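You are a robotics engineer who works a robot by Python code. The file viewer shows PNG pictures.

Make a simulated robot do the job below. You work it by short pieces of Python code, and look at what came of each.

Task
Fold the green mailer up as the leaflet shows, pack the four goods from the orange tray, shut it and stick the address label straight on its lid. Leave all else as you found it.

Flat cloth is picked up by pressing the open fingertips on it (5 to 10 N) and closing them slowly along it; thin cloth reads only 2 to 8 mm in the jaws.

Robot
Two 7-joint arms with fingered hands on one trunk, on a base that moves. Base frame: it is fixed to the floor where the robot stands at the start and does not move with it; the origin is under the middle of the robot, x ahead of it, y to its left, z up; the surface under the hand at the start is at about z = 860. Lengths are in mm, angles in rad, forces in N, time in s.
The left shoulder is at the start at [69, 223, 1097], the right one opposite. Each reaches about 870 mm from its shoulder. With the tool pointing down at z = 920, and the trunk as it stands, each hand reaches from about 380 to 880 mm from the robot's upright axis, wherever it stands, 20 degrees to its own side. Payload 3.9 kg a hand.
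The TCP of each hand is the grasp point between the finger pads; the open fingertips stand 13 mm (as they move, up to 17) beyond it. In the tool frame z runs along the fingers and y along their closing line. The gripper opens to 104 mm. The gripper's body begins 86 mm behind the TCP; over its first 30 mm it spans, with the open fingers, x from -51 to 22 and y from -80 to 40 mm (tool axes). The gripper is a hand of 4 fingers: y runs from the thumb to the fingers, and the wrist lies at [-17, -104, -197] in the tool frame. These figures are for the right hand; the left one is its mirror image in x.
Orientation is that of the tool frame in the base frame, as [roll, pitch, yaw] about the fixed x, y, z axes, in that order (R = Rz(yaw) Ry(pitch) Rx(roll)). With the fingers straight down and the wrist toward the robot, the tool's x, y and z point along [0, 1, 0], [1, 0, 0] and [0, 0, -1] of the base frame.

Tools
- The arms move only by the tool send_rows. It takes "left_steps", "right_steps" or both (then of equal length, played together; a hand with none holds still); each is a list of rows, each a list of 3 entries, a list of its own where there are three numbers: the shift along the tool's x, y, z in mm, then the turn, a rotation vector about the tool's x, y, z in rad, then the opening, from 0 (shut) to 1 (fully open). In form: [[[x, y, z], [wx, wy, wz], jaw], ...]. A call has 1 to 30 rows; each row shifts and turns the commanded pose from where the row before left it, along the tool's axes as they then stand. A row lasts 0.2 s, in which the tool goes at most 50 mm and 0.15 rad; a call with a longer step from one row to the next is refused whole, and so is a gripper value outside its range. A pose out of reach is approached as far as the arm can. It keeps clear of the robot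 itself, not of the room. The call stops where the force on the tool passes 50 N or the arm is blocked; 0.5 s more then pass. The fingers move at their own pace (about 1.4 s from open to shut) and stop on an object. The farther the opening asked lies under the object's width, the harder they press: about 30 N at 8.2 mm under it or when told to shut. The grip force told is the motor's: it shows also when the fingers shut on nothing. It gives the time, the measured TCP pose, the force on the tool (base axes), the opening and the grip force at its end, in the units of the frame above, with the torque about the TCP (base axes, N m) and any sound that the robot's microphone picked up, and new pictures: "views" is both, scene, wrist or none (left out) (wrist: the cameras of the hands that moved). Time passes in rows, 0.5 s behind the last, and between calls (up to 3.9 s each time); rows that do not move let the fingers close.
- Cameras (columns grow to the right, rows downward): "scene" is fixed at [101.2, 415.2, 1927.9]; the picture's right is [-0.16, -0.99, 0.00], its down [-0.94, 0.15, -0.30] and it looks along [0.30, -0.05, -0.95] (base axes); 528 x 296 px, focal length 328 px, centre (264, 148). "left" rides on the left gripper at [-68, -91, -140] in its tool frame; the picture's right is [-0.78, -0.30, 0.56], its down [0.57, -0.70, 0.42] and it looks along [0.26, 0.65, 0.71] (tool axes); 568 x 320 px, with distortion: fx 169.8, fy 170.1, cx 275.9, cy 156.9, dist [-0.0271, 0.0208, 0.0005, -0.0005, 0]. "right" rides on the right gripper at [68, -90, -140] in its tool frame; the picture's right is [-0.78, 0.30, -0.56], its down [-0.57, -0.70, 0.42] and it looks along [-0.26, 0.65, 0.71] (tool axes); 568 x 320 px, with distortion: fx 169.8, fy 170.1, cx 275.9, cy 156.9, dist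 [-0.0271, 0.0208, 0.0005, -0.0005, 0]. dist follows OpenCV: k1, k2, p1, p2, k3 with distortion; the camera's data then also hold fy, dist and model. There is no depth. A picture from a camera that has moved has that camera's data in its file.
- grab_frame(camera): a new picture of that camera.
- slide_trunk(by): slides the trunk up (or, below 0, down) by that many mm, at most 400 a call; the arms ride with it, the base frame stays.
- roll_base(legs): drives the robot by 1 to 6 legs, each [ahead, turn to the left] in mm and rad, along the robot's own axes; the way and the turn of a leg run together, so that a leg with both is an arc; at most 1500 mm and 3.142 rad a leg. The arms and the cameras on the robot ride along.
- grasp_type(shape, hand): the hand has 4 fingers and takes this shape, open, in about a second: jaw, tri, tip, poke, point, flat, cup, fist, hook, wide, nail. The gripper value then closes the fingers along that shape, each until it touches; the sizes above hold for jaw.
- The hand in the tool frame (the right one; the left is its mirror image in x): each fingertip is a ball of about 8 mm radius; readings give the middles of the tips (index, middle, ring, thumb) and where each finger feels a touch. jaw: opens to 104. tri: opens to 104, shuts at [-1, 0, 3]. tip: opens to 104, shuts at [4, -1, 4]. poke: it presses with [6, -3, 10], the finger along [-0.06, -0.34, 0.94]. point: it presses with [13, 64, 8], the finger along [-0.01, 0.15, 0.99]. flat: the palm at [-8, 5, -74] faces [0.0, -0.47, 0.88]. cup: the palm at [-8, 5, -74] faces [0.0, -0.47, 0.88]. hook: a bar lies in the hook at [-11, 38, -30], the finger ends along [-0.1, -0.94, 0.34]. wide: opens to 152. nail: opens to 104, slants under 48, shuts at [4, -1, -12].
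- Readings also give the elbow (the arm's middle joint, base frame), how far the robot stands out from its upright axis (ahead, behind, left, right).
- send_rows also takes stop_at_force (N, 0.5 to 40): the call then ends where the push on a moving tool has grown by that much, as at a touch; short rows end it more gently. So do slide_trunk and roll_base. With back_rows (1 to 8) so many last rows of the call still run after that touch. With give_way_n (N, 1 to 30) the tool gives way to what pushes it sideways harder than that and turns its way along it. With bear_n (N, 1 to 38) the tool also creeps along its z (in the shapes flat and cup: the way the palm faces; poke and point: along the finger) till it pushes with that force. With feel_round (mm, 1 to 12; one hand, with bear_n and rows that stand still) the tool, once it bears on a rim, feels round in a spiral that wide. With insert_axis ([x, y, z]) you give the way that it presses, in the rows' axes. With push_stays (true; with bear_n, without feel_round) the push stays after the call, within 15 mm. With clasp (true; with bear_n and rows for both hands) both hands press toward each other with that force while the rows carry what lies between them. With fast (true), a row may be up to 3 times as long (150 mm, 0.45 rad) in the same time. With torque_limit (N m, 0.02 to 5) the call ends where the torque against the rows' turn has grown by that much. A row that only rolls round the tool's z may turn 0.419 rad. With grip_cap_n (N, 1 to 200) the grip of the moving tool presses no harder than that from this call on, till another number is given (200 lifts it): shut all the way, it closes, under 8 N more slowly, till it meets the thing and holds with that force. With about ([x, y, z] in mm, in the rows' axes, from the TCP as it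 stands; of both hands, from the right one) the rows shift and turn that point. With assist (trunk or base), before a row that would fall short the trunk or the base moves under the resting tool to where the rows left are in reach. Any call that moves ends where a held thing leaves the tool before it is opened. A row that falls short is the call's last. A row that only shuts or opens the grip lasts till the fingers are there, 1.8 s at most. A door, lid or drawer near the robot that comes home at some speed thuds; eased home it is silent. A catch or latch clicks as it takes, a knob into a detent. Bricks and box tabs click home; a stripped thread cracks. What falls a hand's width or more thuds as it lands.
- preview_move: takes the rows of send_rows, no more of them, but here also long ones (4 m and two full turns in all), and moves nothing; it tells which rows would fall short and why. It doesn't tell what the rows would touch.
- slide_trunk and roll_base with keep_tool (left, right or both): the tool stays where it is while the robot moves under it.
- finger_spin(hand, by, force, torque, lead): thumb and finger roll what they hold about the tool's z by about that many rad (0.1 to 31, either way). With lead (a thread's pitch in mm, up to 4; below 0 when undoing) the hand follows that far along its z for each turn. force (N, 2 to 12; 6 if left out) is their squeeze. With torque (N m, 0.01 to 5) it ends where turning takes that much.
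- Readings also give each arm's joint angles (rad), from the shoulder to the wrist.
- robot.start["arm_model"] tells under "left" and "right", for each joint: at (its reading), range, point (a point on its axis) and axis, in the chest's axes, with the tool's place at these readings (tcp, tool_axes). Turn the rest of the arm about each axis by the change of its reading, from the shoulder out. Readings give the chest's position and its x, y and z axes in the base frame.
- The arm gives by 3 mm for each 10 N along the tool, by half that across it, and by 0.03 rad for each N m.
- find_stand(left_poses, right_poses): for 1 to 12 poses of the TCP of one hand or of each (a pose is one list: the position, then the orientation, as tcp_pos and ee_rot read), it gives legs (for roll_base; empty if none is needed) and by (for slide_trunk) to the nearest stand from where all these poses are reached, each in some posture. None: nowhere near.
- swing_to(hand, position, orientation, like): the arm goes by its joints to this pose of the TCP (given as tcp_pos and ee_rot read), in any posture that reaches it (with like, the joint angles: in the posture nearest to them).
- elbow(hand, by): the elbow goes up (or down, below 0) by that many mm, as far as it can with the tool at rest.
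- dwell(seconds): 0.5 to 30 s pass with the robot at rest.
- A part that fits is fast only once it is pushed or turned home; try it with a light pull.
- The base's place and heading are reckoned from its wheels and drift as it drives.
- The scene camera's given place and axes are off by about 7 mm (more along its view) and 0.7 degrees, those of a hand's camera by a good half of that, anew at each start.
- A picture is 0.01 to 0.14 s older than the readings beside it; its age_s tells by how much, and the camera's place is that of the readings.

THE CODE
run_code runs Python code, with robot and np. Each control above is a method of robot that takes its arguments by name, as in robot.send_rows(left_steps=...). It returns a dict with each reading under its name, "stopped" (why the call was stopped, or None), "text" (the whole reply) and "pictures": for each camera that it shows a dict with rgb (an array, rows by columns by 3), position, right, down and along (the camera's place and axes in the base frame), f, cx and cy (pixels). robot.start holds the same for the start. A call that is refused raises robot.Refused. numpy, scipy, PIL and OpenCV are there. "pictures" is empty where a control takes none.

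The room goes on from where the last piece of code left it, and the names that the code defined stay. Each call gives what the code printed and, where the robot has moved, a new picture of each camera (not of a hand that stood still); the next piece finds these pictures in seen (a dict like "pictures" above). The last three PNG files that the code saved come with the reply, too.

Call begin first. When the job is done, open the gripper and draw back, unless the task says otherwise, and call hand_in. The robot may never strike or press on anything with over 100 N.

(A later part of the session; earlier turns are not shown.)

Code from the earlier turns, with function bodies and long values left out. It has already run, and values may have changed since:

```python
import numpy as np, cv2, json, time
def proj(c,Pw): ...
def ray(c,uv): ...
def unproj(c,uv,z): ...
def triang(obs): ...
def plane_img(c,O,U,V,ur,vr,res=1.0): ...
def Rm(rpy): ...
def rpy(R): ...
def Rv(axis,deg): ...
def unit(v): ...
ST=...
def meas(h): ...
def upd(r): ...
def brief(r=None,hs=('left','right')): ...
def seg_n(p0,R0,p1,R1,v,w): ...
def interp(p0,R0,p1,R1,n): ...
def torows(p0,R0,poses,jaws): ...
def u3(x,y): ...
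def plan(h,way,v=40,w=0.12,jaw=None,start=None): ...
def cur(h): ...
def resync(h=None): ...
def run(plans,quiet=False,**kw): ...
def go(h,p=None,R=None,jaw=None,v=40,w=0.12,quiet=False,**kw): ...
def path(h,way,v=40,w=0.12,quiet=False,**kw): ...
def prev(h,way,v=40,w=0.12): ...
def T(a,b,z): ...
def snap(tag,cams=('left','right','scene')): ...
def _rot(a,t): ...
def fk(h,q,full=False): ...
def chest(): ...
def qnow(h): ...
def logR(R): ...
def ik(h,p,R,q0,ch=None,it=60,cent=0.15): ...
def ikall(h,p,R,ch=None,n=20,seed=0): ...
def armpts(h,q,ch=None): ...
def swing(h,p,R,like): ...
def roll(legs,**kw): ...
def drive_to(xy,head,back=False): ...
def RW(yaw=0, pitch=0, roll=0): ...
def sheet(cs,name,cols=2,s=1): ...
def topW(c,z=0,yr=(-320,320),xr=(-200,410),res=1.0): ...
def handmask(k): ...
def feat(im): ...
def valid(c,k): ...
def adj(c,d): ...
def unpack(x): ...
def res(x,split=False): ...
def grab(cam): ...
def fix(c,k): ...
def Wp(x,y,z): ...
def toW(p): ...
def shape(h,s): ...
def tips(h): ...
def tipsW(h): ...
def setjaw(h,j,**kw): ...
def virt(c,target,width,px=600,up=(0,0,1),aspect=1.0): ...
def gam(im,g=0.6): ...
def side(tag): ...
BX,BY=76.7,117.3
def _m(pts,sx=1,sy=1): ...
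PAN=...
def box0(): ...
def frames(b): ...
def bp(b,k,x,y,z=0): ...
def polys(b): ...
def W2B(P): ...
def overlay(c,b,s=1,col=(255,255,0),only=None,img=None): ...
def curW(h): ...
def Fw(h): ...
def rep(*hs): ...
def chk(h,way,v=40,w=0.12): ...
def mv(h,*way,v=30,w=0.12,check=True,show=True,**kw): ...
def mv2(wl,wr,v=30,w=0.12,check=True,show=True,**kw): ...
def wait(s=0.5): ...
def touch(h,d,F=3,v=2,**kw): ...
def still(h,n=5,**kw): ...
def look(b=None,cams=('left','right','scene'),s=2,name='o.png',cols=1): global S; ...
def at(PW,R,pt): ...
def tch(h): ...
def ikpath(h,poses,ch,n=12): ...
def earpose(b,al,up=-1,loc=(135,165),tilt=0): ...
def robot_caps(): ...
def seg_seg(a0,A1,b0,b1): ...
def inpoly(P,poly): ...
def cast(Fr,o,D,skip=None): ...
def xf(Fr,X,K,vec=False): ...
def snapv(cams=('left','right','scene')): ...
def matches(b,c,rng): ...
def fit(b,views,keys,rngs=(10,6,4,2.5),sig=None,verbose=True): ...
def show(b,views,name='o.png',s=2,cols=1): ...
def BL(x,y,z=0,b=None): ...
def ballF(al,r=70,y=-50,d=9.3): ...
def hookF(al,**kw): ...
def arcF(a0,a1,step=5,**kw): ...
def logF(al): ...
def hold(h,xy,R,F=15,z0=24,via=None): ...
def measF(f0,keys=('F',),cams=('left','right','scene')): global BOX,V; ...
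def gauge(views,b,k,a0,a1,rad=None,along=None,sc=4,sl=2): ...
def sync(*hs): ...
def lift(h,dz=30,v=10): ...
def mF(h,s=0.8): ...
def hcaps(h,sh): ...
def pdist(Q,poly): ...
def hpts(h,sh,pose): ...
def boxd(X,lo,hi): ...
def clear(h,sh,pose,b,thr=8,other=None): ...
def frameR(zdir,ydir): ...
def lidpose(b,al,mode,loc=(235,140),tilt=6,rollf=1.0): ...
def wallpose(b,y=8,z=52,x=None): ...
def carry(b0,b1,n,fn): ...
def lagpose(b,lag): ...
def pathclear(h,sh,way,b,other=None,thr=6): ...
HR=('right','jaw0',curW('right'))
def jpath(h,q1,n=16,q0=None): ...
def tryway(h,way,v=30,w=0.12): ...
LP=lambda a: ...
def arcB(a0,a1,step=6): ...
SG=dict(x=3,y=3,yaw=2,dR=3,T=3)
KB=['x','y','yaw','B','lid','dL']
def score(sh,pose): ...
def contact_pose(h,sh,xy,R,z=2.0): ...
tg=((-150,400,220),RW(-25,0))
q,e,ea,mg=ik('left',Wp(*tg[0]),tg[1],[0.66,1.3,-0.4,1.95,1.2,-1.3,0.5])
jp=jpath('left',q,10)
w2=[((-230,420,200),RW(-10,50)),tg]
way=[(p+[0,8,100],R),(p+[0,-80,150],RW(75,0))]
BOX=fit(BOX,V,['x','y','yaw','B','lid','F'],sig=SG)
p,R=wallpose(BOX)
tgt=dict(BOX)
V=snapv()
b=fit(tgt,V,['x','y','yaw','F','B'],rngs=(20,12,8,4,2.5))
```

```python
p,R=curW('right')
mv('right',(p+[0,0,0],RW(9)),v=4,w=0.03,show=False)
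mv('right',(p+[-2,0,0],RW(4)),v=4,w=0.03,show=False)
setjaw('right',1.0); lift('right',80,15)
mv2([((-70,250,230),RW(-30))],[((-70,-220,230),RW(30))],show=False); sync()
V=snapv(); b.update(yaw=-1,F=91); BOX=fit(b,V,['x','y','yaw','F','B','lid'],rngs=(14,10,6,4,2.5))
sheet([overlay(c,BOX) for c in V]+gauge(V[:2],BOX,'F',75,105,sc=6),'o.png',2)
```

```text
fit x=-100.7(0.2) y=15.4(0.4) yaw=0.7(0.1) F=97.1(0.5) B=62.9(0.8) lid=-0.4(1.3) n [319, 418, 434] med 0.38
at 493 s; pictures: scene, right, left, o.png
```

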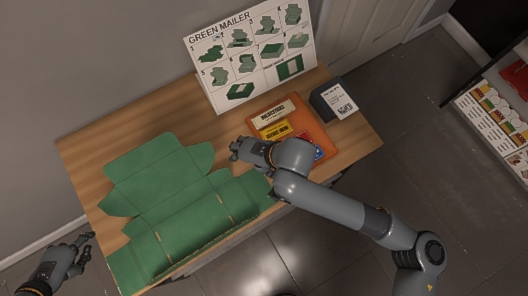

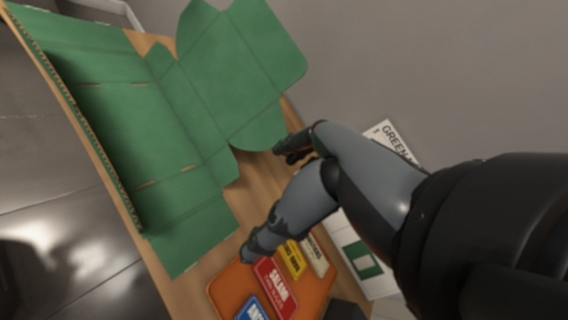

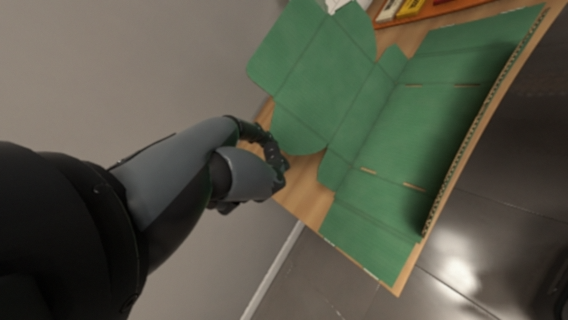

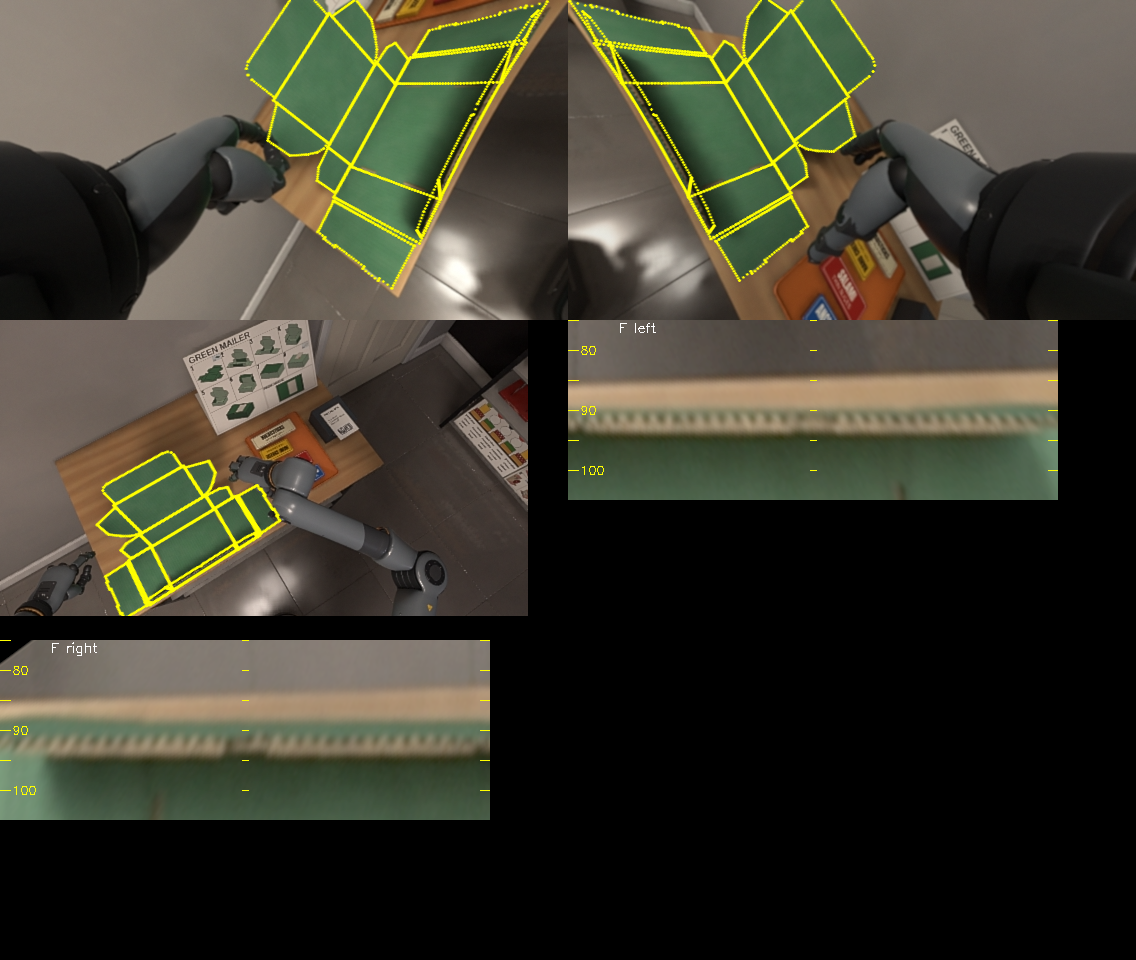

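```python
BOX.update(F=92.5,lid=0)
def pushB(B_,lid=8,dL=5,gap=0,r=168,y=138):
    bb=dict(BOX); bb.update(B=B_,lid=lid,dL=dL); R,t=frames(bb)['dL']
    Rt=RW(BOX['yaw']-8,np.clip(B_+lid-90-18,-15,35)); P0=R@np.array([BX+r,y,0])+t; n=-R[:,2]
    off=10
    for _ in range(4):
        pose=at(P0+n*off,Rt,np.array([0,60,3.]))
        nm,X,rr=hpts('left','jaw1',pose); off-=(pdist((X-t)@R,PAN['dL'][3])-rr-1.5).min()-gap
    return at(P0+n*off,Rt,np.array([0,60,3.])),bb
Hp=(BL(5,-245,14),RW(60))
for B_ in (63,80,100,120,131):
    pose,bb=pushB(B_); print(B_,pose[0].round(),clear('left','jaw1',pose,bb,thr=12,other=('right','jaw0',Hp)),clear('right','jaw0',Hp,bb,thr=15))
shape('left','jaw'); setjaw('right',0,grip_cap_n=30)
hold('right',(5,-245),RW(60),via=[(BL(5,-245,150),RW(60))])
pose,_=pushB(63,0,0,gap=8)
up=unit(bp(BOX,'lid',300,0)-bp(BOX,'lid',200,0))
way=[((20,260,290),RW(-10,-10)),(pose[0]+up*70+[5,0,10],pose[1]),pose]
print(pathclear('left','jaw1',way,BOX),tryway('left',way+[pushB(a)[0] for a in range(70,132,10)]))
```

```text
63 [  9. 165. 165.] {'lid': (11.9, 'idx1'), 'dL': (-0.0, 'idx1')} {'iR': (-0.5, 'idx3'), 'table': (2.7, 'idx3')}
80 [-52. 163. 185.] {'lid': (11.5, 'idx1'), 'dL': (-0.0, 'idx1')} {'iR': (-0.5, 'idx3'), 'table': (2.7, 'idx3')}
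100 [-117.  163.  169.] {'lid': (11.8, 'idx3'), 'dL': (0.0, 'idx3')} {'iR': (-0.5, 'idx3'), 'table': (2.7, 'idx3')}
120 [-170.  162.  127.] {'lid': (11.8, 'idx3'), 'dL': (0.0, 'idx3')} {'iR': (-0.5, 'idx3'), 'table': (2.7, 'idx3')}
131 [-191.  161.   97.] {'lid': (11.8, 'idx3'), 'dL': (-0.0, 'idx3')} {'iR': (-0.5, 'idx3'), 'table': (2.7, 'idx3')}
right W [ -89.9 -224.3   13.1] F [-0.3 -0.3 14.5] M [0.16 0.07 0.01] op 0.0 g 29.8 q [ 0.7   0.92 -0.66  1.49  1.51 -1.08 -0.68]
{} ok
at 507 s; pictures: scene, right, left
```

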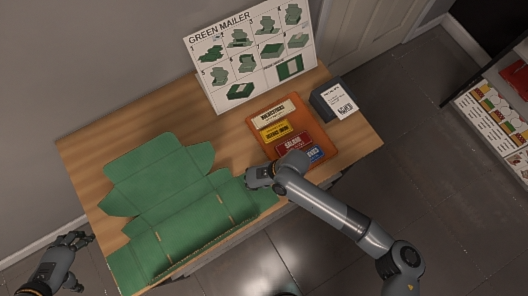

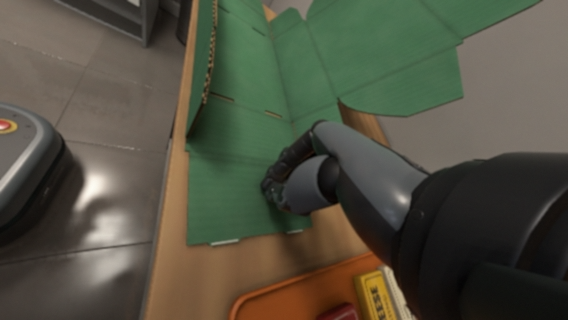

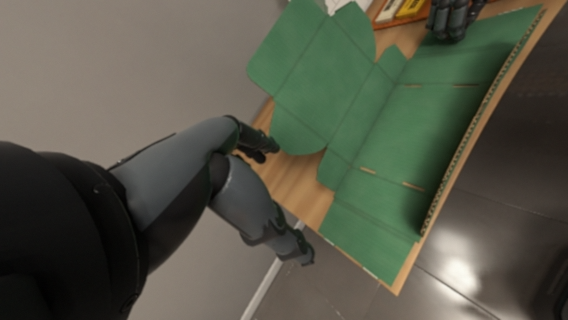

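```python
still('right',6,bear_n=28,push_stays=True)
mv('left',*way,v=20,show=False); sync('left')
def arcB2(a0,a1,step=6,**kw):
    n=max(1,int(np.ceil(abs(a1-a0)/step))); return mv('left',*[pushB(a,**kw)[0] for a in np.linspace(a0,a1,n+1)[1:]],v=10,show=False)
r=arcB2(63,105); print(mF('left').round(1),Fw('right').round(1),tch('left'))
V=snapv(); b=dict(BOX); b.update(B=105,lid=8,dL=5); b=fit(b,V,KB,sig=SG)
if abs(b['yaw']-BOX['yaw'])<2.5:
    r=arcB2(105,126); print(mF('left').round(1),Fw('right').round(1),tch('left'))
    V=snapv(); b.update(B=126); b=fit(b,V,KB,sig=SG)
show(b,V,s=1,cols=2)
```

```text
right W [ -89.7 -224.    13.6] F [-2.  -1.7 28.5] M [0.22 0.12 0.01] op 0.0 g 30.1 q [ 0.7   0.91 -0.66  1.48  1.51 -1.07 -0.68]
  >> right_touch: [[7.6, 4.3, 6.6], -, -, -]
Traceback (most recent call last):
  File "code74", line 3, in <module>
    mv('left',*way,v=20,show=False); sync('left')
    ~~^^^^^^^^^^^^^^^^^^^^^^^^^^^^^
RuntimeError: left hand would fall short: row 13 (row 13: the arm is stretched; short by 10.0 mm and 0.0 rad; another posture of the arm reaches the last pose; with assist the robot looks for a place from which the rows are in reach)
at 510 s; pictures: scene
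```

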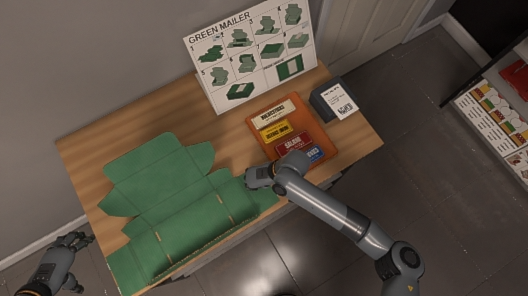

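```python
pose,_=pushB(63,0,0,gap=8)
way=[(pose[0]+[0,100,15],pose[1]),pose]
print(pathclear('left','jaw1',way,BOX))
mv('left',*way,v=20,show=False); sync('left')
def arcB2(a0,a1,step=6,**kw):
    n=max(1,int(np.ceil(abs(a1-a0)/step))); return mv('left',*[pushB(a,**kw)[0] for a in np.linspace(a0,a1,n+1)[1:]],v=10,show=False)
r=arcB2(63,105); print(mF('left').round(1),Fw('right').round(1),tch('left'))
V=snapv(); b=dict(BOX); b.update(B=105,lid=8,dL=5); b=fit(b,V,KB,sig=SG)
if abs(b['yaw']-BOX['yaw'])<2.5:
    r=arcB2(105,126); print(mF('left').round(1),Fw('right').round(1),tch('left'))
    V=snapv(); b.update(B=126); b=fit(b,V,KB,sig=SG)
show(b,V,s=1,cols=2)
```

```text
{}
[ 0.7  0.3 -0.7] [-1.7 -1.5 29. ] [[-11.3, 43.9, 7.1], None, None, None]
fit x=-100.7(0.2) y=14.5(0.4) yaw=0.8(0.1) B=109.5(0.8) lid=4.3(1.1) dL=-1.7(1.6) n [346, 284, 316] med 0.41
[1.5 0.1 0.6] [-1.5 -0.3 28. ] [[-12.0, 43.4, 7.7], None, None, None]
fit x=-100.5(0.3) y=15.0(0.4) yaw=0.9(0.1) B=131.4(0.7) lid=4.4(1.2) dL=-1.6(1.9) n [346, 282, 341] med 0.54
at 527 s; pictures: scene, left, o.png
```

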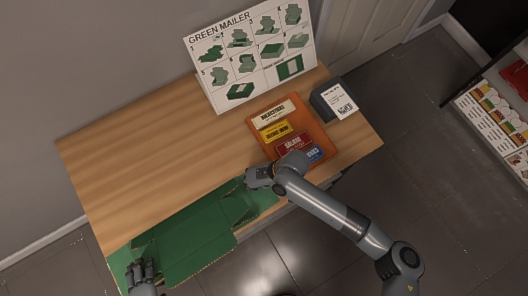

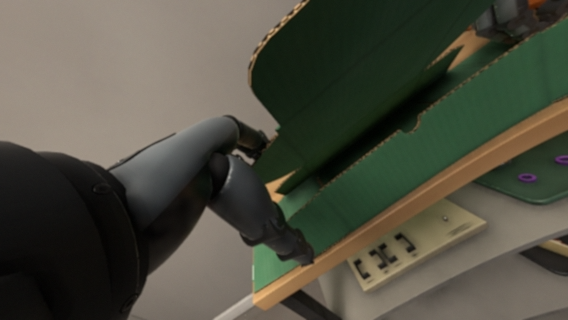

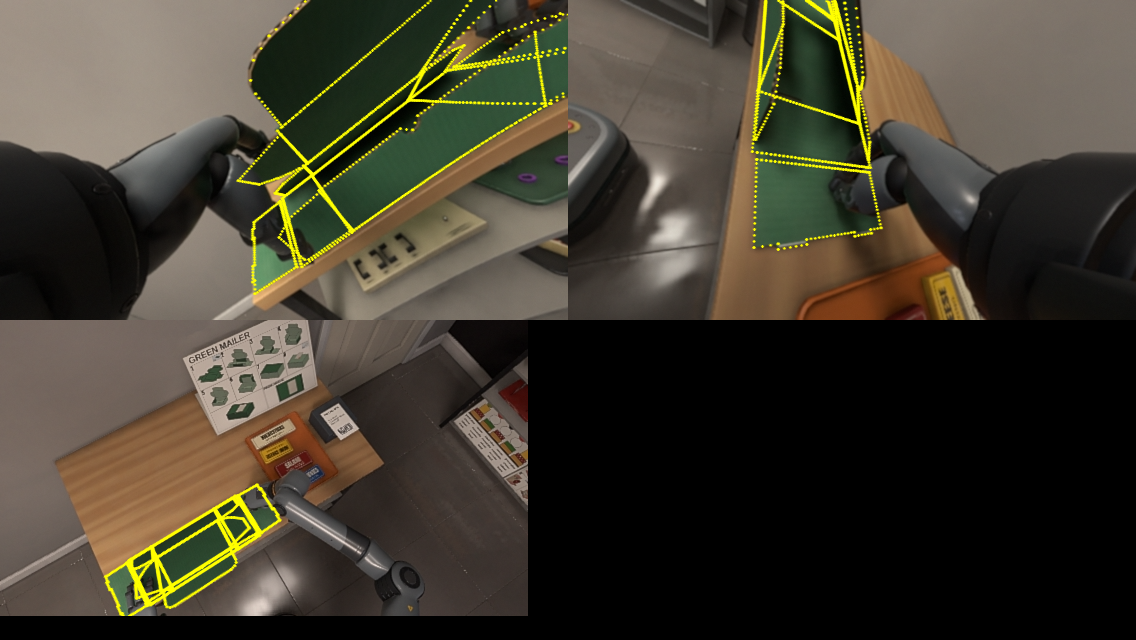

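```python
BOX.update(x=b['x'],y=b['y'],yaw=b['yaw'])
r=arcB2(126,80,lid=0,dL=0); print(mF('left',1.5).round(1),tch('left'))
V=snapv(); b.update(B=93,lid=0,dL=0); b=fit(b,V,KB,sig=SG,rngs=(16,10,6,4,2.5)); show(b,V,s=1,cols=2)
```

```text
[0.2 0.3 0.3] None
fit x=-99.9(0.2) y=14.9(0.4) yaw=0.8(0.1) B=99.5(0.3) lid=4.7(0.4) dL=2.0(2.3) n [327, 286, 360] med 0.29
at 535 s; pictures: scene, left, o.png
```

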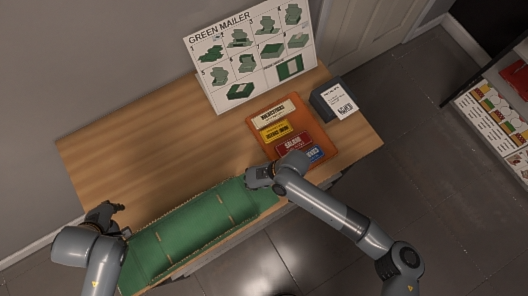

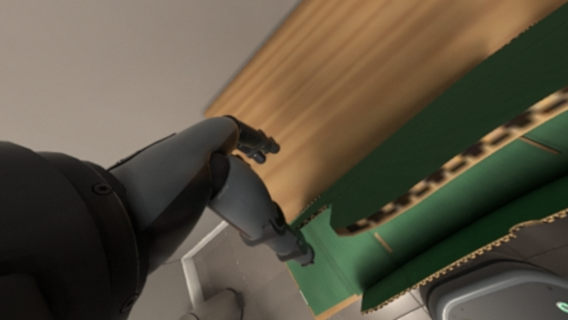

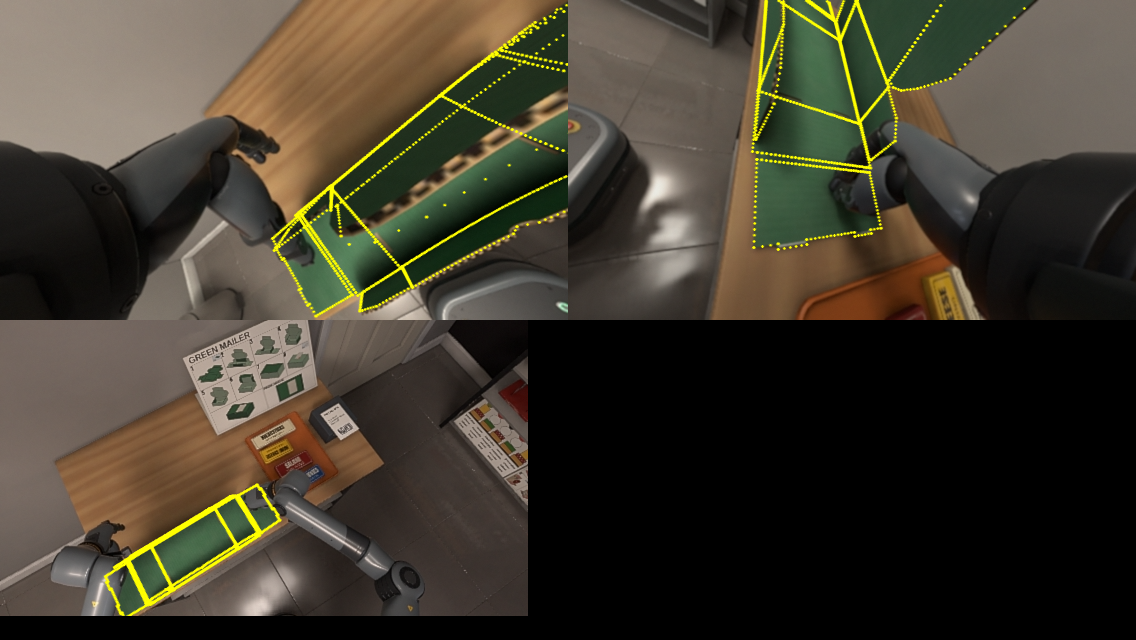

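```python
def pullB(B_,lid=0,dL=0,gap=0,r=172,y=138,pitch=12):
    bb=dict(BOX); bb.update(B=B_,lid=lid,dL=dL); R,t=frames(bb)['dL']
    Rt=RW(BOX['yaw']-8,pitch); P0=R@np.array([BX+r,y,0])+t; n=R[:,2]
    off=10; pt=np.array([0,-60,1.])
    for _ in range(4):
        pose=at(P0+n*off,Rt,pt)
        nm,X,rr=hpts('left','jaw1',pose); off-=(pdist((X-t)@R,PAN['dL'][3])-rr-1.5).min()-gap
    return at(P0+n*off,Rt,pt),bb
BOX.update(B=99.5,lid=3,x=-100.3)
for a in (104,90,80): print(pullB(a)[0][0],clear('left','jaw1',*pullB(a),thr=12))
mv('left',pullB(104)[0],v=10,show=False)
mv('left',*[pullB(a)[0] for a in (96,89,83)],v=6,show=False); print(mF('left').round(1),tch('left'))
V=snapv(); b.update(B=85,lid=-2,dL=0); b=fit(b,V,KB,sig=SG)
mv('left',pullB(102)[0],v=6,show=False); print(mF('left',1.5).round(1),tch('left'))
V=snapv(); b.update(B=92,lid=0,dL=0); b=fit(b,V,KB,sig=SG)
sheet([overlay(c,b) for c in V]+gauge(V[:2],b,'T',-15,15,sc=6),'o.png',2)
```

```text
[-38.587 145.825 173.76 ] {'dL': (-0.2, 'th1')}
[ 16.333 146.698 186.153] {'T': (10.9, 'palm0'), 'dL': (0.0, 'th2')}
[ 51.675 147.26  185.377] {'T': (8.5, 'palm0'), 'dL': (0.0, 'th2')}
[ 0.3 -0.6 -0.1] None
fit x=-100.7(0.4) y=14.5(0.5) yaw=1.0(0.1) B=82.8(0.8) lid=-0.1(1.1) dL=0.1(1.3) n [49, 293, 345] med 0.43
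[-0.4  0.2  0.9] None
fit x=-101.0(0.4) y=14.3(0.5) yaw=1.0(0.2) B=86.3(0.5) lid=-0.1(0.9) dL=-3.2(2.8) n [157, 289, 347] med 0.38
at 549 s; pictures: scene, left, o.png
```

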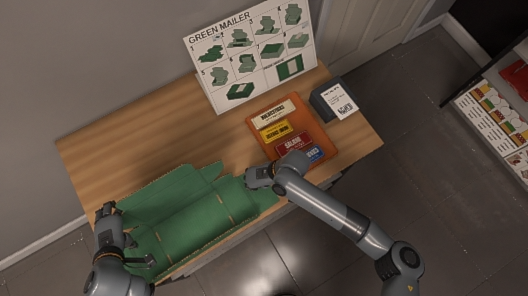

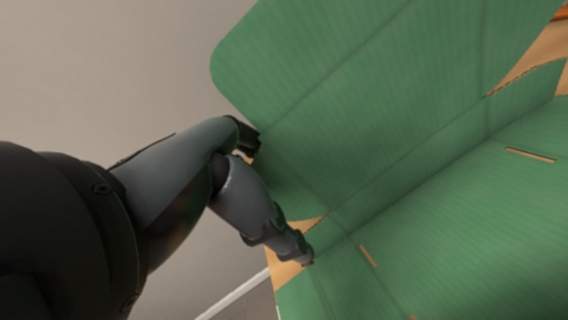

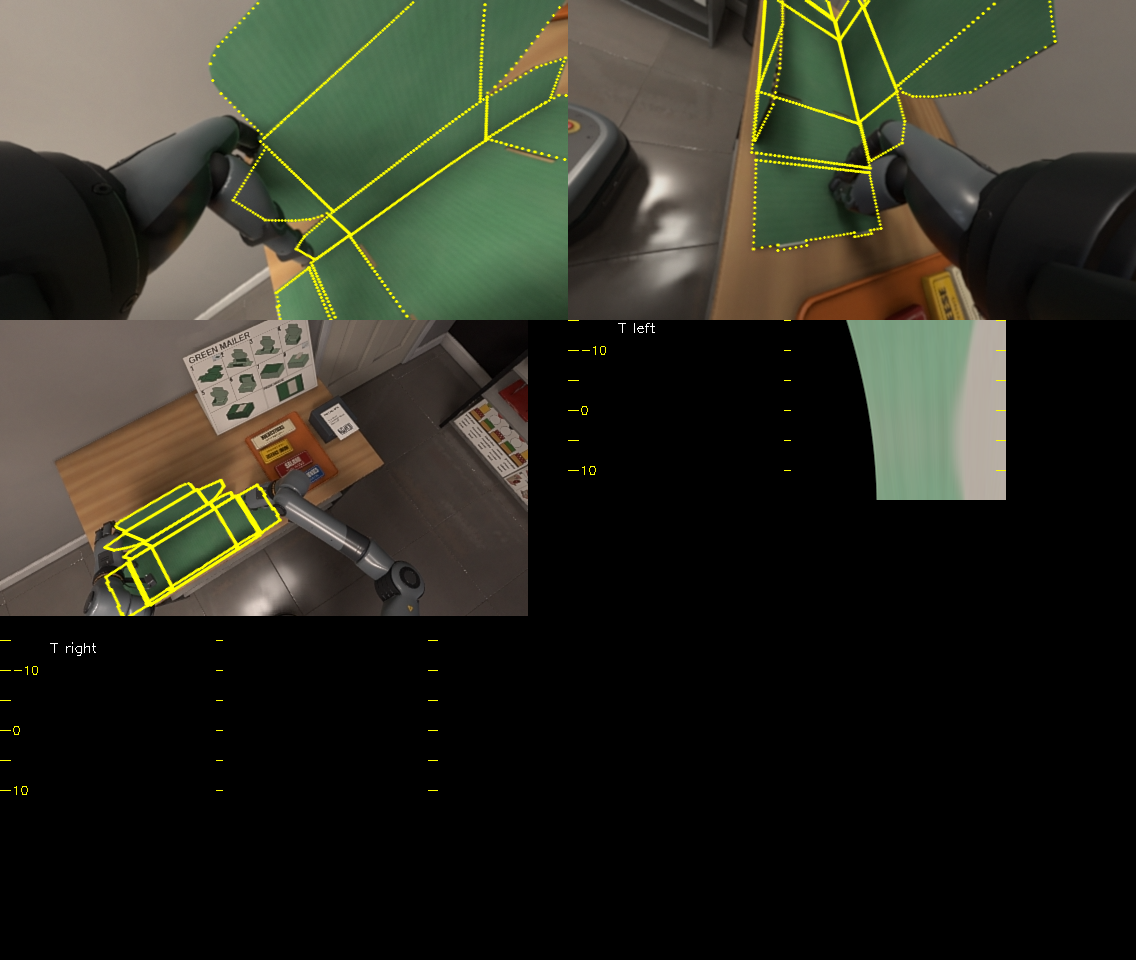

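```python
BOX.update(B=86.3,lid=0,x=-100.5,y=14.6,yaw=0.9)
h10=r'''
TIP={'point':(12.8,64,1),'nail':(1.7,-31.6,-13.3),'jaw1':(0,60,3),'jaw0':(0,5,4),'flat':(-11.4,104,-17),'poke':(6,-9,-1)}
def push_pose(h,sh,b,k,xy,R,gap=0,side=-1,pt=None):
    Rk,t=frames(b)[k]; P0=Rk@np.array([xy[0],xy[1],0.])+t; n=side*Rk[:,2]; off=10
    pt=np.array(TIP[sh] if pt is None else pt,float)*[1 if h=='right' else -1,1,1]
    for _ in range(5):
        nm,X,rr=hpts(h,sh,at(P0+n*off,R,pt)); off-=(pdist((X-t)@Rk,PAN[k][3])-rr-1.5).min()-gap
    return at(P0+n*off,R,pt)
def wb(b,**kw):
    b=dict(b); b.update(kw); return b
def pathclear(h,sh,way,b,other=None,thr=6,start=None):
    p,R=start or curW(h); worst={}
    for w_ in way:
        p1=np.array(w_[0],float); R1=w_[1]
        for pp,RR in interp(p,R,p1,R1,seg_n(p,R,p1,R1,8,0.06)):
            for k,v in clear(h,sh,(pp,RR),b,thr,other).items():
                if k not in worst or v[0]<worst[k][0]: worst[k]=v+(pp.round().tolist(),)
        p,R=p1,R1
    return worst
def earpose(h,k,e,b,gap=0):
    s=1 if h=='left' else -1; sx=1 if k[1]=='B' else -1; bb=wb(b,**{k:e})
    if k[1]=='B': R=RW(b['yaw']-s*np.interp(e,[0,60,125],[100,90,80]),np.interp(e,[0,40,125],[42,35,15])); z=38; r=np.interp(e,[0,40],[60,55])
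    else: R=RW(b['yaw']-s*np.interp(e,[0,60,125],[20,55,80]),12); z=42; r=55
    return push_pose(h,'point',bb,k,(sx*(BX+z),s*(114.5+r)),R,gap),bb
'''
open('/workdir/h10.py','w').write(h10); exec(h10)
p,R=curW('left'); way=[(p+[0,110,10],R)]; print(pathclear('left','jaw1',way,BOX))
mv('left',*way,v=20,show=False); shape('left','point')
for k,pre in (('eFL',{}),('eBL',{'eFL':89}),('eBL',{}),('eFL',{'eBL':89})):
    print(k,pre)
    for e in (0,30,60,90,125):
        pose,bb=earpose('left',k,e,wb(BOX,**pre)); print('  ',e,pose[0].round(),clear('left','point',pose,bb,thr=10))
```

```text
{}
eFL {}
   0 [-243.  215.   31.] {'eFL': (0.0, 'idx3')}
   30 [-202.  228.   30.] {'eFL': (-0.0, 'idx3')}
   60 [-161.  223.   28.] {'eFL': (-0.0, 'idx3')}
   90 [-137.  201.   28.] {'eFL': (0.0, 'idx3')}
   125 [-125.  169.   28.] {'eFL': (-0.0, 'idx3')}
eBL {'eFL': 89}
   0 [  6. 236.  -4.] {'eBL': (-0.0, 'idx3'), 'table': (7.3, 'th1')}
   30 [-27. 234.   2.] {'eBL': (-0.0, 'idx3')}
   60 [-54. 222.  10.] {'eBL': (-0.0, 'idx3')}
   90 [-71. 199.  18.] {'eBL': (0.0, 'idx3')}
   125 [-73. 169.  26.] {'eBL': (0.0, 'idx3'), 'dL': (6.0, 'palm2')}
eBL {}
   0 [  6. 236.  -4.] {'eBL': (-0.0, 'idx3'), 'table': (7.3, 'th1')}
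   30 [-27. 234.   2.] {'eBL': (-0.0, 'idx3')}
   60 [-54. 222.  10.] {'eBL': (-0.0, 'idx3')}
   90 [-71. 199.  18.] {'eBL': (0.0, 'idx3')}
   125 [-73. 169.  26.] {'eBL': (0.0, 'idx3'), 'dL': (6.0, 'palm2')}
eFL {'eBL': 89}
   0 [-243.  215.   31.] {'eFL': (0.0, 'idx3')}
   30 [-202.  228.   30.] {'eFL': (-0.0, 'idx3')}
   60 [-161.  223.   28.] {'eFL': (-0.0, 'idx3')}
   90 [-137.  201.   28.] {'eFL': (0.0, 'idx3')}
   125 [-125.  169.   28.] {'eFL': (-0.0, 'idx3'), 'eBL': (8.7, 'mid1')}
at 554 s; pictures: scene, left
```

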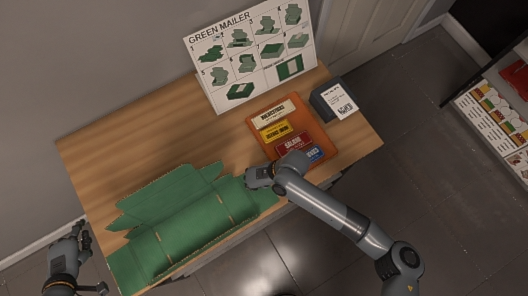

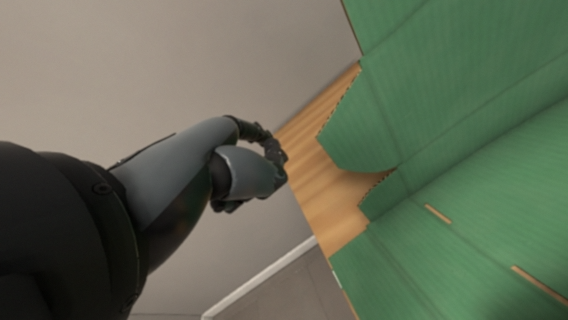

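```python
def arcE(h,k,a0,a1,step=8,gap=0):
    n=max(1,int(np.ceil(abs(a1-a0)/step))); return mv(h,*[earpose(h,k,a,BOX,gap)[0] for a in np.linspace(a0,a1,n+1)[1:]],v=9,show=False)
pose,_=earpose('left','eFL',0,BOX,gap=8)
way=[(pose[0]+[0,30,130],pose[1]),(pose[0]+[0,0,60],pose[1]),pose]; print(pathclear('left','point',way,BOX))
mv('left',*way[:2],v=25,show=False); sync('left'); mv('left',way[2],v=12,show=False)
KE=lambda k:['x','y','yaw','F','B',k]
SG=dict(x=3,y=3,yaw=2,F=3,B=3)
arcE('left','eFL',0,60); print(mF('left').round(1),tch('left'))
arcE('left','eFL',60,124); print(mF('left').round(1),tch('left'))
V=snapv(); b=fit(wb(BOX,eFL=124),V,KE('eFL'),sig=SG); im1=[overlay(c,b) for c in V[:2]]
arcE('left','eFL',124,68); print(mF('left',1).round(1),tch('left'))
V=snapv(); b=fit(wb(BOX,eFL=88),V,KE('eFL'),sig=SG)
sheet(im1+[overlay(c,b) for c in V[:2]]+gauge(V[:2],b,'eFL',60,120,sc=5,sl=4),'o.png',2)
```

```text
{}
Traceback (most recent call last):
  File "code79", line 9, in <module>
    arcE('left','eFL',0,60); print(mF('left').round(1),tch('left'))
    ~~~~^^^^^^^^^^^^^^^^^^^
  File "code79", line 3, in arcE
    n=max(1,int(np.ceil(abs(a1-a0)/step))); return mv(h,*[earpose(h,k,a,BOX,gap)[0] for a in np.linspace(a0,a1,n+1)[1:]],v=9,show=False)
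                                                   ~~^^^^^^^^^^^^^^^^^^^^^^^^^^^^^^^^^^^^^^^^^^^^^^^^^^^^^^^^^^^^^^^^^^^^^^^^^^^^^^^^^^^
RuntimeError: left hand would fall short: row 8, 9, 10, 11, 12, 13, 14, 15, 16, 17 (row 8: joint 1, 7 at its end (1 is at the shoulder); short by 8.0 mm and 0.052 rad; another posture of the arm reaches the last pose; with assist the robot looks for a place from which the rows are in reach)
at 560 s; pictures: scene, left
```

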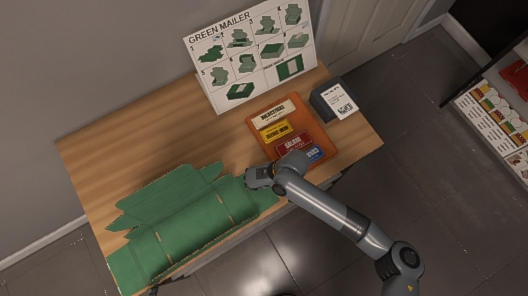

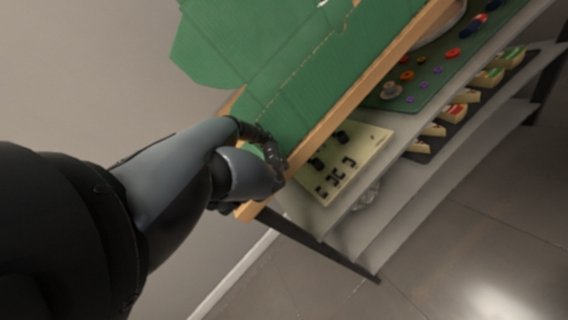

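```python
rep(); print(toW(ST['last']['left_elbow']),toW(chest()[0]))
poses=[earpose('left','eFL',a,BOX)[0] for a in range(0,126,25)]
for m,a,e in ikpath('left',poses,chest(),14): print(round(m,2),a.round(2),e.round(2),toW(armpts('left',a))[3].round())
```

```text
left W [-251.6  217.1   31. ] F [-0.6  0.2  0.5] M [-0.   -0.01  0.02] op 0.0 g 0.0 q [-1.14  2.37  0.37  2.22 -0.47 -0.55  2.43]
right W [ -89.3 -223.1   14.8] F [-0.3  0.8 28.4] M [0.25 0.19 0.  ] op 0.0 g 30.0 q [ 0.7   0.91 -0.66  1.48  1.51 -1.07 -0.69]
[-494.737  463.525  465.7  ] [-716.944   30.89   347.3  ]
0.25 [-0.27  0.03  0.23  2.25 -2.62  1.25  2.63] [ 0.51  0.72 -0.36  1.24 -1.51  1.27  1.86] [-688.  268.   62.]
0.15 [ 0.79  1.65 -1.57  2.37 -0.18 -0.62  1.72] [ 1.16  1.17 -1.66  1.39 -0.36  0.72  1.46] [-543.  527.  372.]
0.09 [ 0.21  1.51 -0.55  2.26 -2.48  0.66 -2.25] [ 1.84  0.86 -2.46  1.35 -2.64 -0.76 -1.98] [-571.  533.  321.]
at 560 s; pictures: none, as the robot has not moved
```

```python
h10=h10.replace("[0,60,125],[20,55,80]),12)","[0,60,125],[62,70,85]),8)"); exec(h10); open('/workdir/h10.py','w').write(h10)
poses=[earpose('left','eFL',a,BOX)[0] for a in range(0,126,25)]
for a in (0,30,60,90,125): print(a,clear('left','point',*earpose('left','eFL',a,BOX),thr=10))
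for m,a,e in ikpath('left',poses,chest(),10): print(round(m,2),a.round(2),e.round(2),toW(armpts('left',a))[3].round())
p,R=curW('left'); way=[(p+[-8,10,0],R),(p+[10,110,130],R)]; print(pathclear('left','point',way,BOX),tryway('left',way))
mv('left',*way,v=20)
QB=[0.66,1.3,-0.5,1.95,1.3,-1.2,0.1]
tg=((-170,340,190),RW(-60,0))
q,e,ea,mg=ik('left',Wp(*tg[0]),tg[1],QB); print(q,e,mg)
jp=jpath('left',q,10); print([p.round().tolist() for p,R in jp]); print(pathclear('left','point',jp,BOX,thr=40),tryway('left',jp))
```

```text
0 {'eFL': (0.0, 'idx3')}
30 {'eFL': (-0.0, 'idx3')}
60 {'eFL': (-0.0, 'idx3')}
90 {'eFL': (0.0, 'idx3')}
125 {'eFL': (-0.0, 'idx3')}
0.8 [ 0.09  1.02 -0.19  1.71 -1.52  1.04  2.2 ] [ 0.72  0.9  -0.76  1.19 -1.22  1.16  1.79] [-575.  490.  194.]
0.74 [ 0.41  1.46 -0.82  1.77 -0.98  0.63  2.03] [ 0.88  1.03 -1.11  1.23 -0.92  1.01  1.71] [-544.  525.  314.]
0.4 [ 0.34  1.48 -0.63  2.12  1.72 -0.63 -0.53] [ 0.66  0.9  -0.61  1.58  1.71 -1.18 -0.95] [-552.  528.  318.]
0.12 [ 1.81 -0.28  2.32  1.78 -0.9  -1.7  -2.26] [ 1.65 -0.28  2.1   1.23 -0.89 -1.74 -2.12] [-373.   85.  371.]
0.0 [ 2.03  1.29 -2.57  1.86 -2.84 -0.37 -1.83] [ 1.87  0.78 -2.51  1.28 -2.68 -0.83 -1.94] [-445.  440.  496.]
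{} ok
left W [-241.1  327.   161.3] F [ 0.5  1.  -1. ] M [0.   0.   0.01] op 0.0 g 0.1 q [ 0.58  2.26 -1.1   2.3  -0.63  0.06  2.45]
[ 0.365  1.433 -0.128  1.897  1.866 -1.263 -0.55 ] 2.2738529413493772e-07 0.6165746124355944
[[-186.0, 323.0, 201.0], [-140.0, 335.0, 235.0], [-107.0, 357.0, 260.0], [-86.0, 383.0, 270.0], [-78.0, 405.0, 265.0], [-81.0, 419.0, 247.0], [-95.0, 418.0, 224.0], [-116.0, 402.0, 203.0], [-142.0, 374.0, 190.0], [-170.0, 340.0, 190.0]]
{} ok
at 562 s; pictures: scene, left
```

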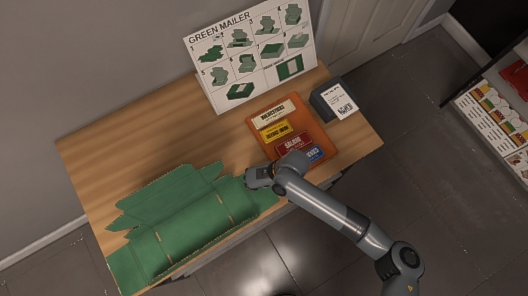

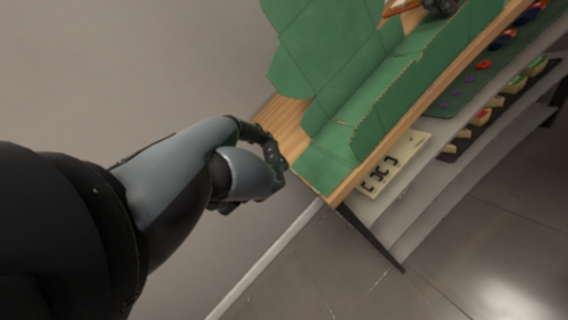

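```python
mv('left',*jp,v=30,w=0.13); sync('left')
pose,_=earpose('left','eFL',0,BOX,gap=8)
way=[(pose[0]+[0,20,90],pose[1]),pose]; print(pathclear('left','point',way,BOX))
print(tryway('left',way,20),tryway('left',way+poses[1:],20))
```

```text
left W [-172.2  340.4  189.8] F [ 0.5 -0.9 -0.6] M [-0.03 -0.01  0.  ] op 0.0 g 0.1 q [-0.71  2.3   0.24  1.61 -0.12  0.83  1.66]
{}
ok left hand would fall short: row 13, 14, 15, 16, 17, 18, 19, 20, 21 (row 13: joint 1, 2 at its end (1 is at the shoulder); short by 6.0 mm and 0.0 rad; another posture of
at 568 s; pictures: scene, left
```

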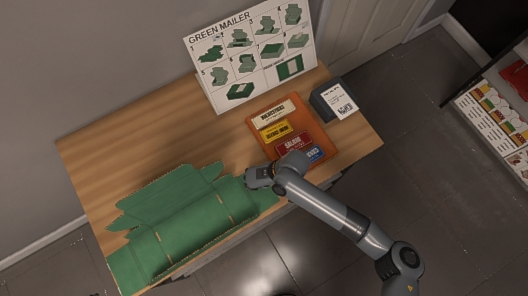

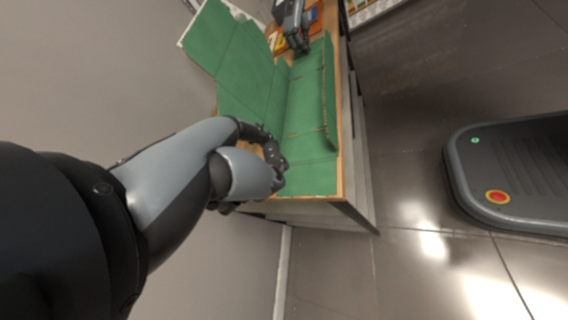

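```python
def elbow(h,by):
    r=upd(robot.elbow(hand=h,by=by)); rep(h); print('elbow',toW(r[h+'_elbow']).round()); return r
print(toW(ST['last']['left_elbow']))
elbow('left',-250); sync('left')
print(tryway('left',way,20),tryway('left',way+poses[1:],20))
```

```text
[-533.056  468.852  503.3  ]
left W [-172.5  340.7  189.3] F [-0.4 -0.5 -0.2] M [ 0.01  0.02 -0.01] op 0.0 g 0.2 q [-1.08  2.17  0.74  1.53 -0.42  0.9   1.85]
elbow [-540.  494.  463.]
ok left hand would fall short: row 13, 14, 15, 16, 17, 18, 19, 20, 21 (row 13: joint 1, 2 at its end (1 is at the shoulder); short by 5.0 mm and 0.0 rad; another posture of
at 569 s; pictures: scene
```

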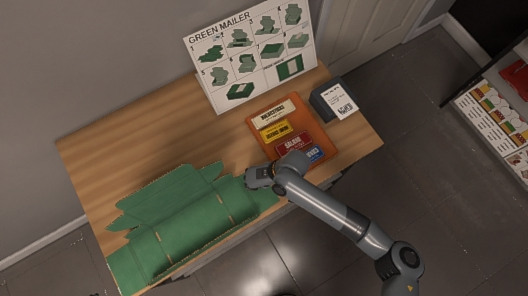

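```python
mv('left',((-190,440,250),RW(-45,0)),show=False)
tg=((-170,440,250),RW(-45,0))
q,e,ea,mg=ik('left',Wp(*tg[0]),tg[1],[0.3,1.2,0.1,1.9,1.7,-1.4,-0.3],cent=0); print(q,e,mg)
swing('left',Wp(*tg[0]),tg[1],q); wait(); resync('left')
print(pathclear('left','point',way,BOX))
print(tryway('left',way,20),tryway('left',way+poses[1:],20))
```

```text
[ 0.269  1.331  0.226  1.753  1.717 -1.51  -0.441] 9.906644297190402e-08 0.49744804828309763
t 576.6 stopped: None
  left p [-1.6, 981.5, 1110.5] r [3.14, -0.001, 1.178] F [0.0, 0.0, -0.8] open 0.0 g 0.1 q [0.274, 1.323, 0.229, 1.754, 1.714, -1.517, -0.442]
{}
ok ok
at 577 s; pictures: scene, left
```

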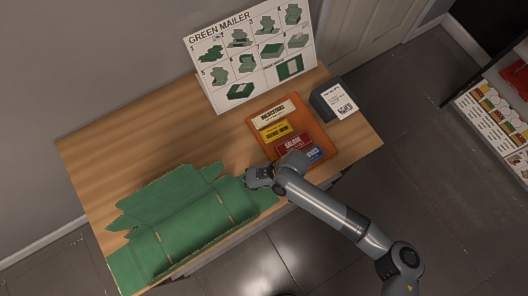

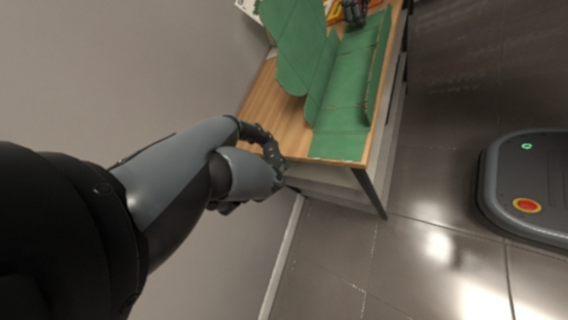

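```python
KE=lambda k:['x','y','yaw','F','B',k]
SG=dict(x=3,y=3,yaw=2,F=3,B=3)
mv('left',way[0],v=25,show=False); sync('left'); mv('left',way[1],v=12,show=False)
arcE('left','eFL',0,60); print(mF('left').round(1),tch('left'))
arcE('left','eFL',60,124); print(mF('left').round(1),tch('left'))
V=snapv(); b=fit(wb(BOX,eFL=124),V,KE('eFL'),sig=SG); im1=[overlay(c,b) for c in V[:2]]
arcE('left','eFL',124,68); print(mF('left',1).round(1),tch('left'))
V=snapv(); b=fit(wb(BOX,eFL=88),V,KE('eFL'),sig=SG)
sheet(im1+[overlay(c,b) for c in V[:2]]+gauge(V[:2],b,'eFL',60,120,sc=5,sl=4),'o.png',2)
```

```text
[-3.5  2.1  1.5] [[-9.5, 69.9, 6.0], None, None, None]
[-1.2 -0.5  0.7] [None, [18.8, 22.8, -26.6], None, None]
fit x=-72.3(0.3) y=6.4(0.5) yaw=-6.3(0.1) F=65.8(2.5) B=87.4(0.2) eFL=122.2(4.5) n [246, 207, 259] med 0.27
[0.5 0.4 0.3] None
fit x=-67.4(0.2) y=8.9(0.4) yaw=-7.4(0.1) F=95.1(0.9) B=87.7(0.2) eFL=83.0(19.4) n [314, 335, 351] med 0.27
at 592 s; pictures: scene, left, o.png
```

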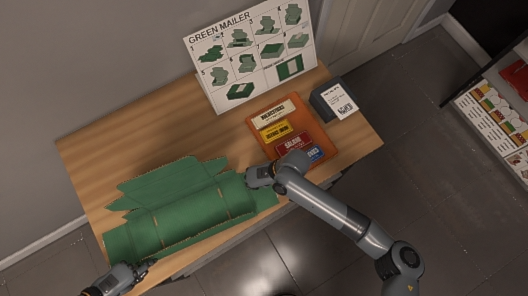

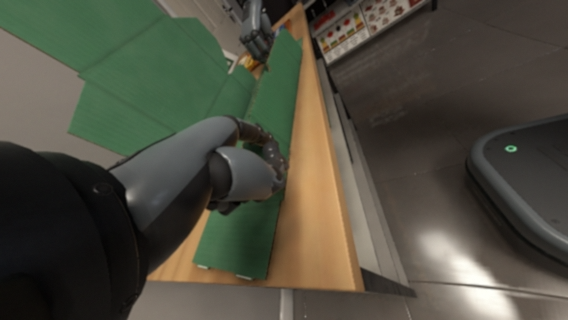

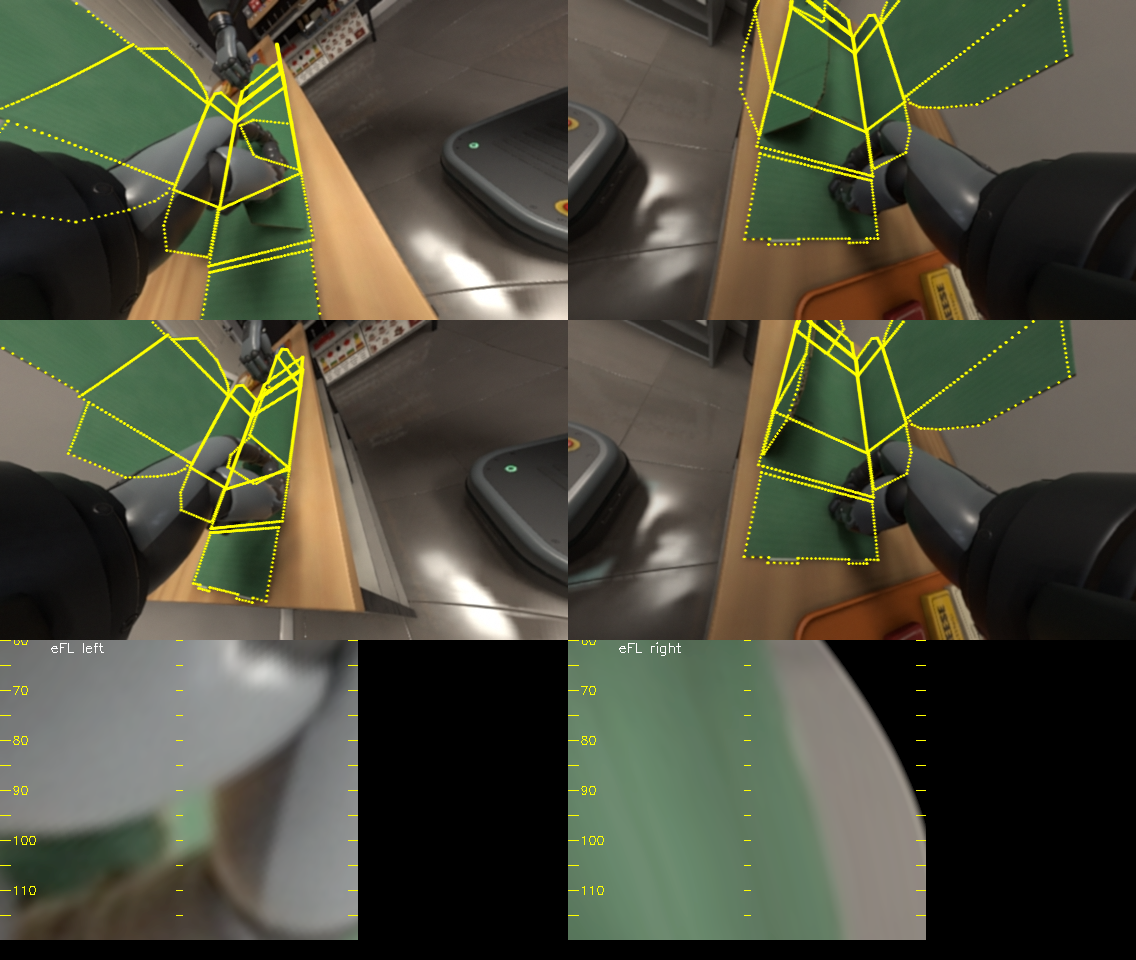

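```python
p,R=curW('left'); mv('left',(p+[-10,25,20],R),(p+[0,50,150],RW(-40,0)),v=15,show=False); sync('left')
V=snapv(); b=fit(wb(b,eFL=5,F=95),V,['x','y','yaw','F','B','eFL','lid'],sig=dict(x=5,y=5))
sheet([overlay(c,b) for c in V]+gauge(V[:2],b,'F',75,125,sc=5),'o.png',2)
```

```text
fit x=-67.3(0.2) y=8.9(0.5) yaw=-7.5(0.1) F=96.0(1.1) B=88.6(0.9) eFL=-2.8(2.3) lid=-1.4(1.3) n [393, 337, 417] med 0.31
at 595 s; pictures: scene, left, o.png
```

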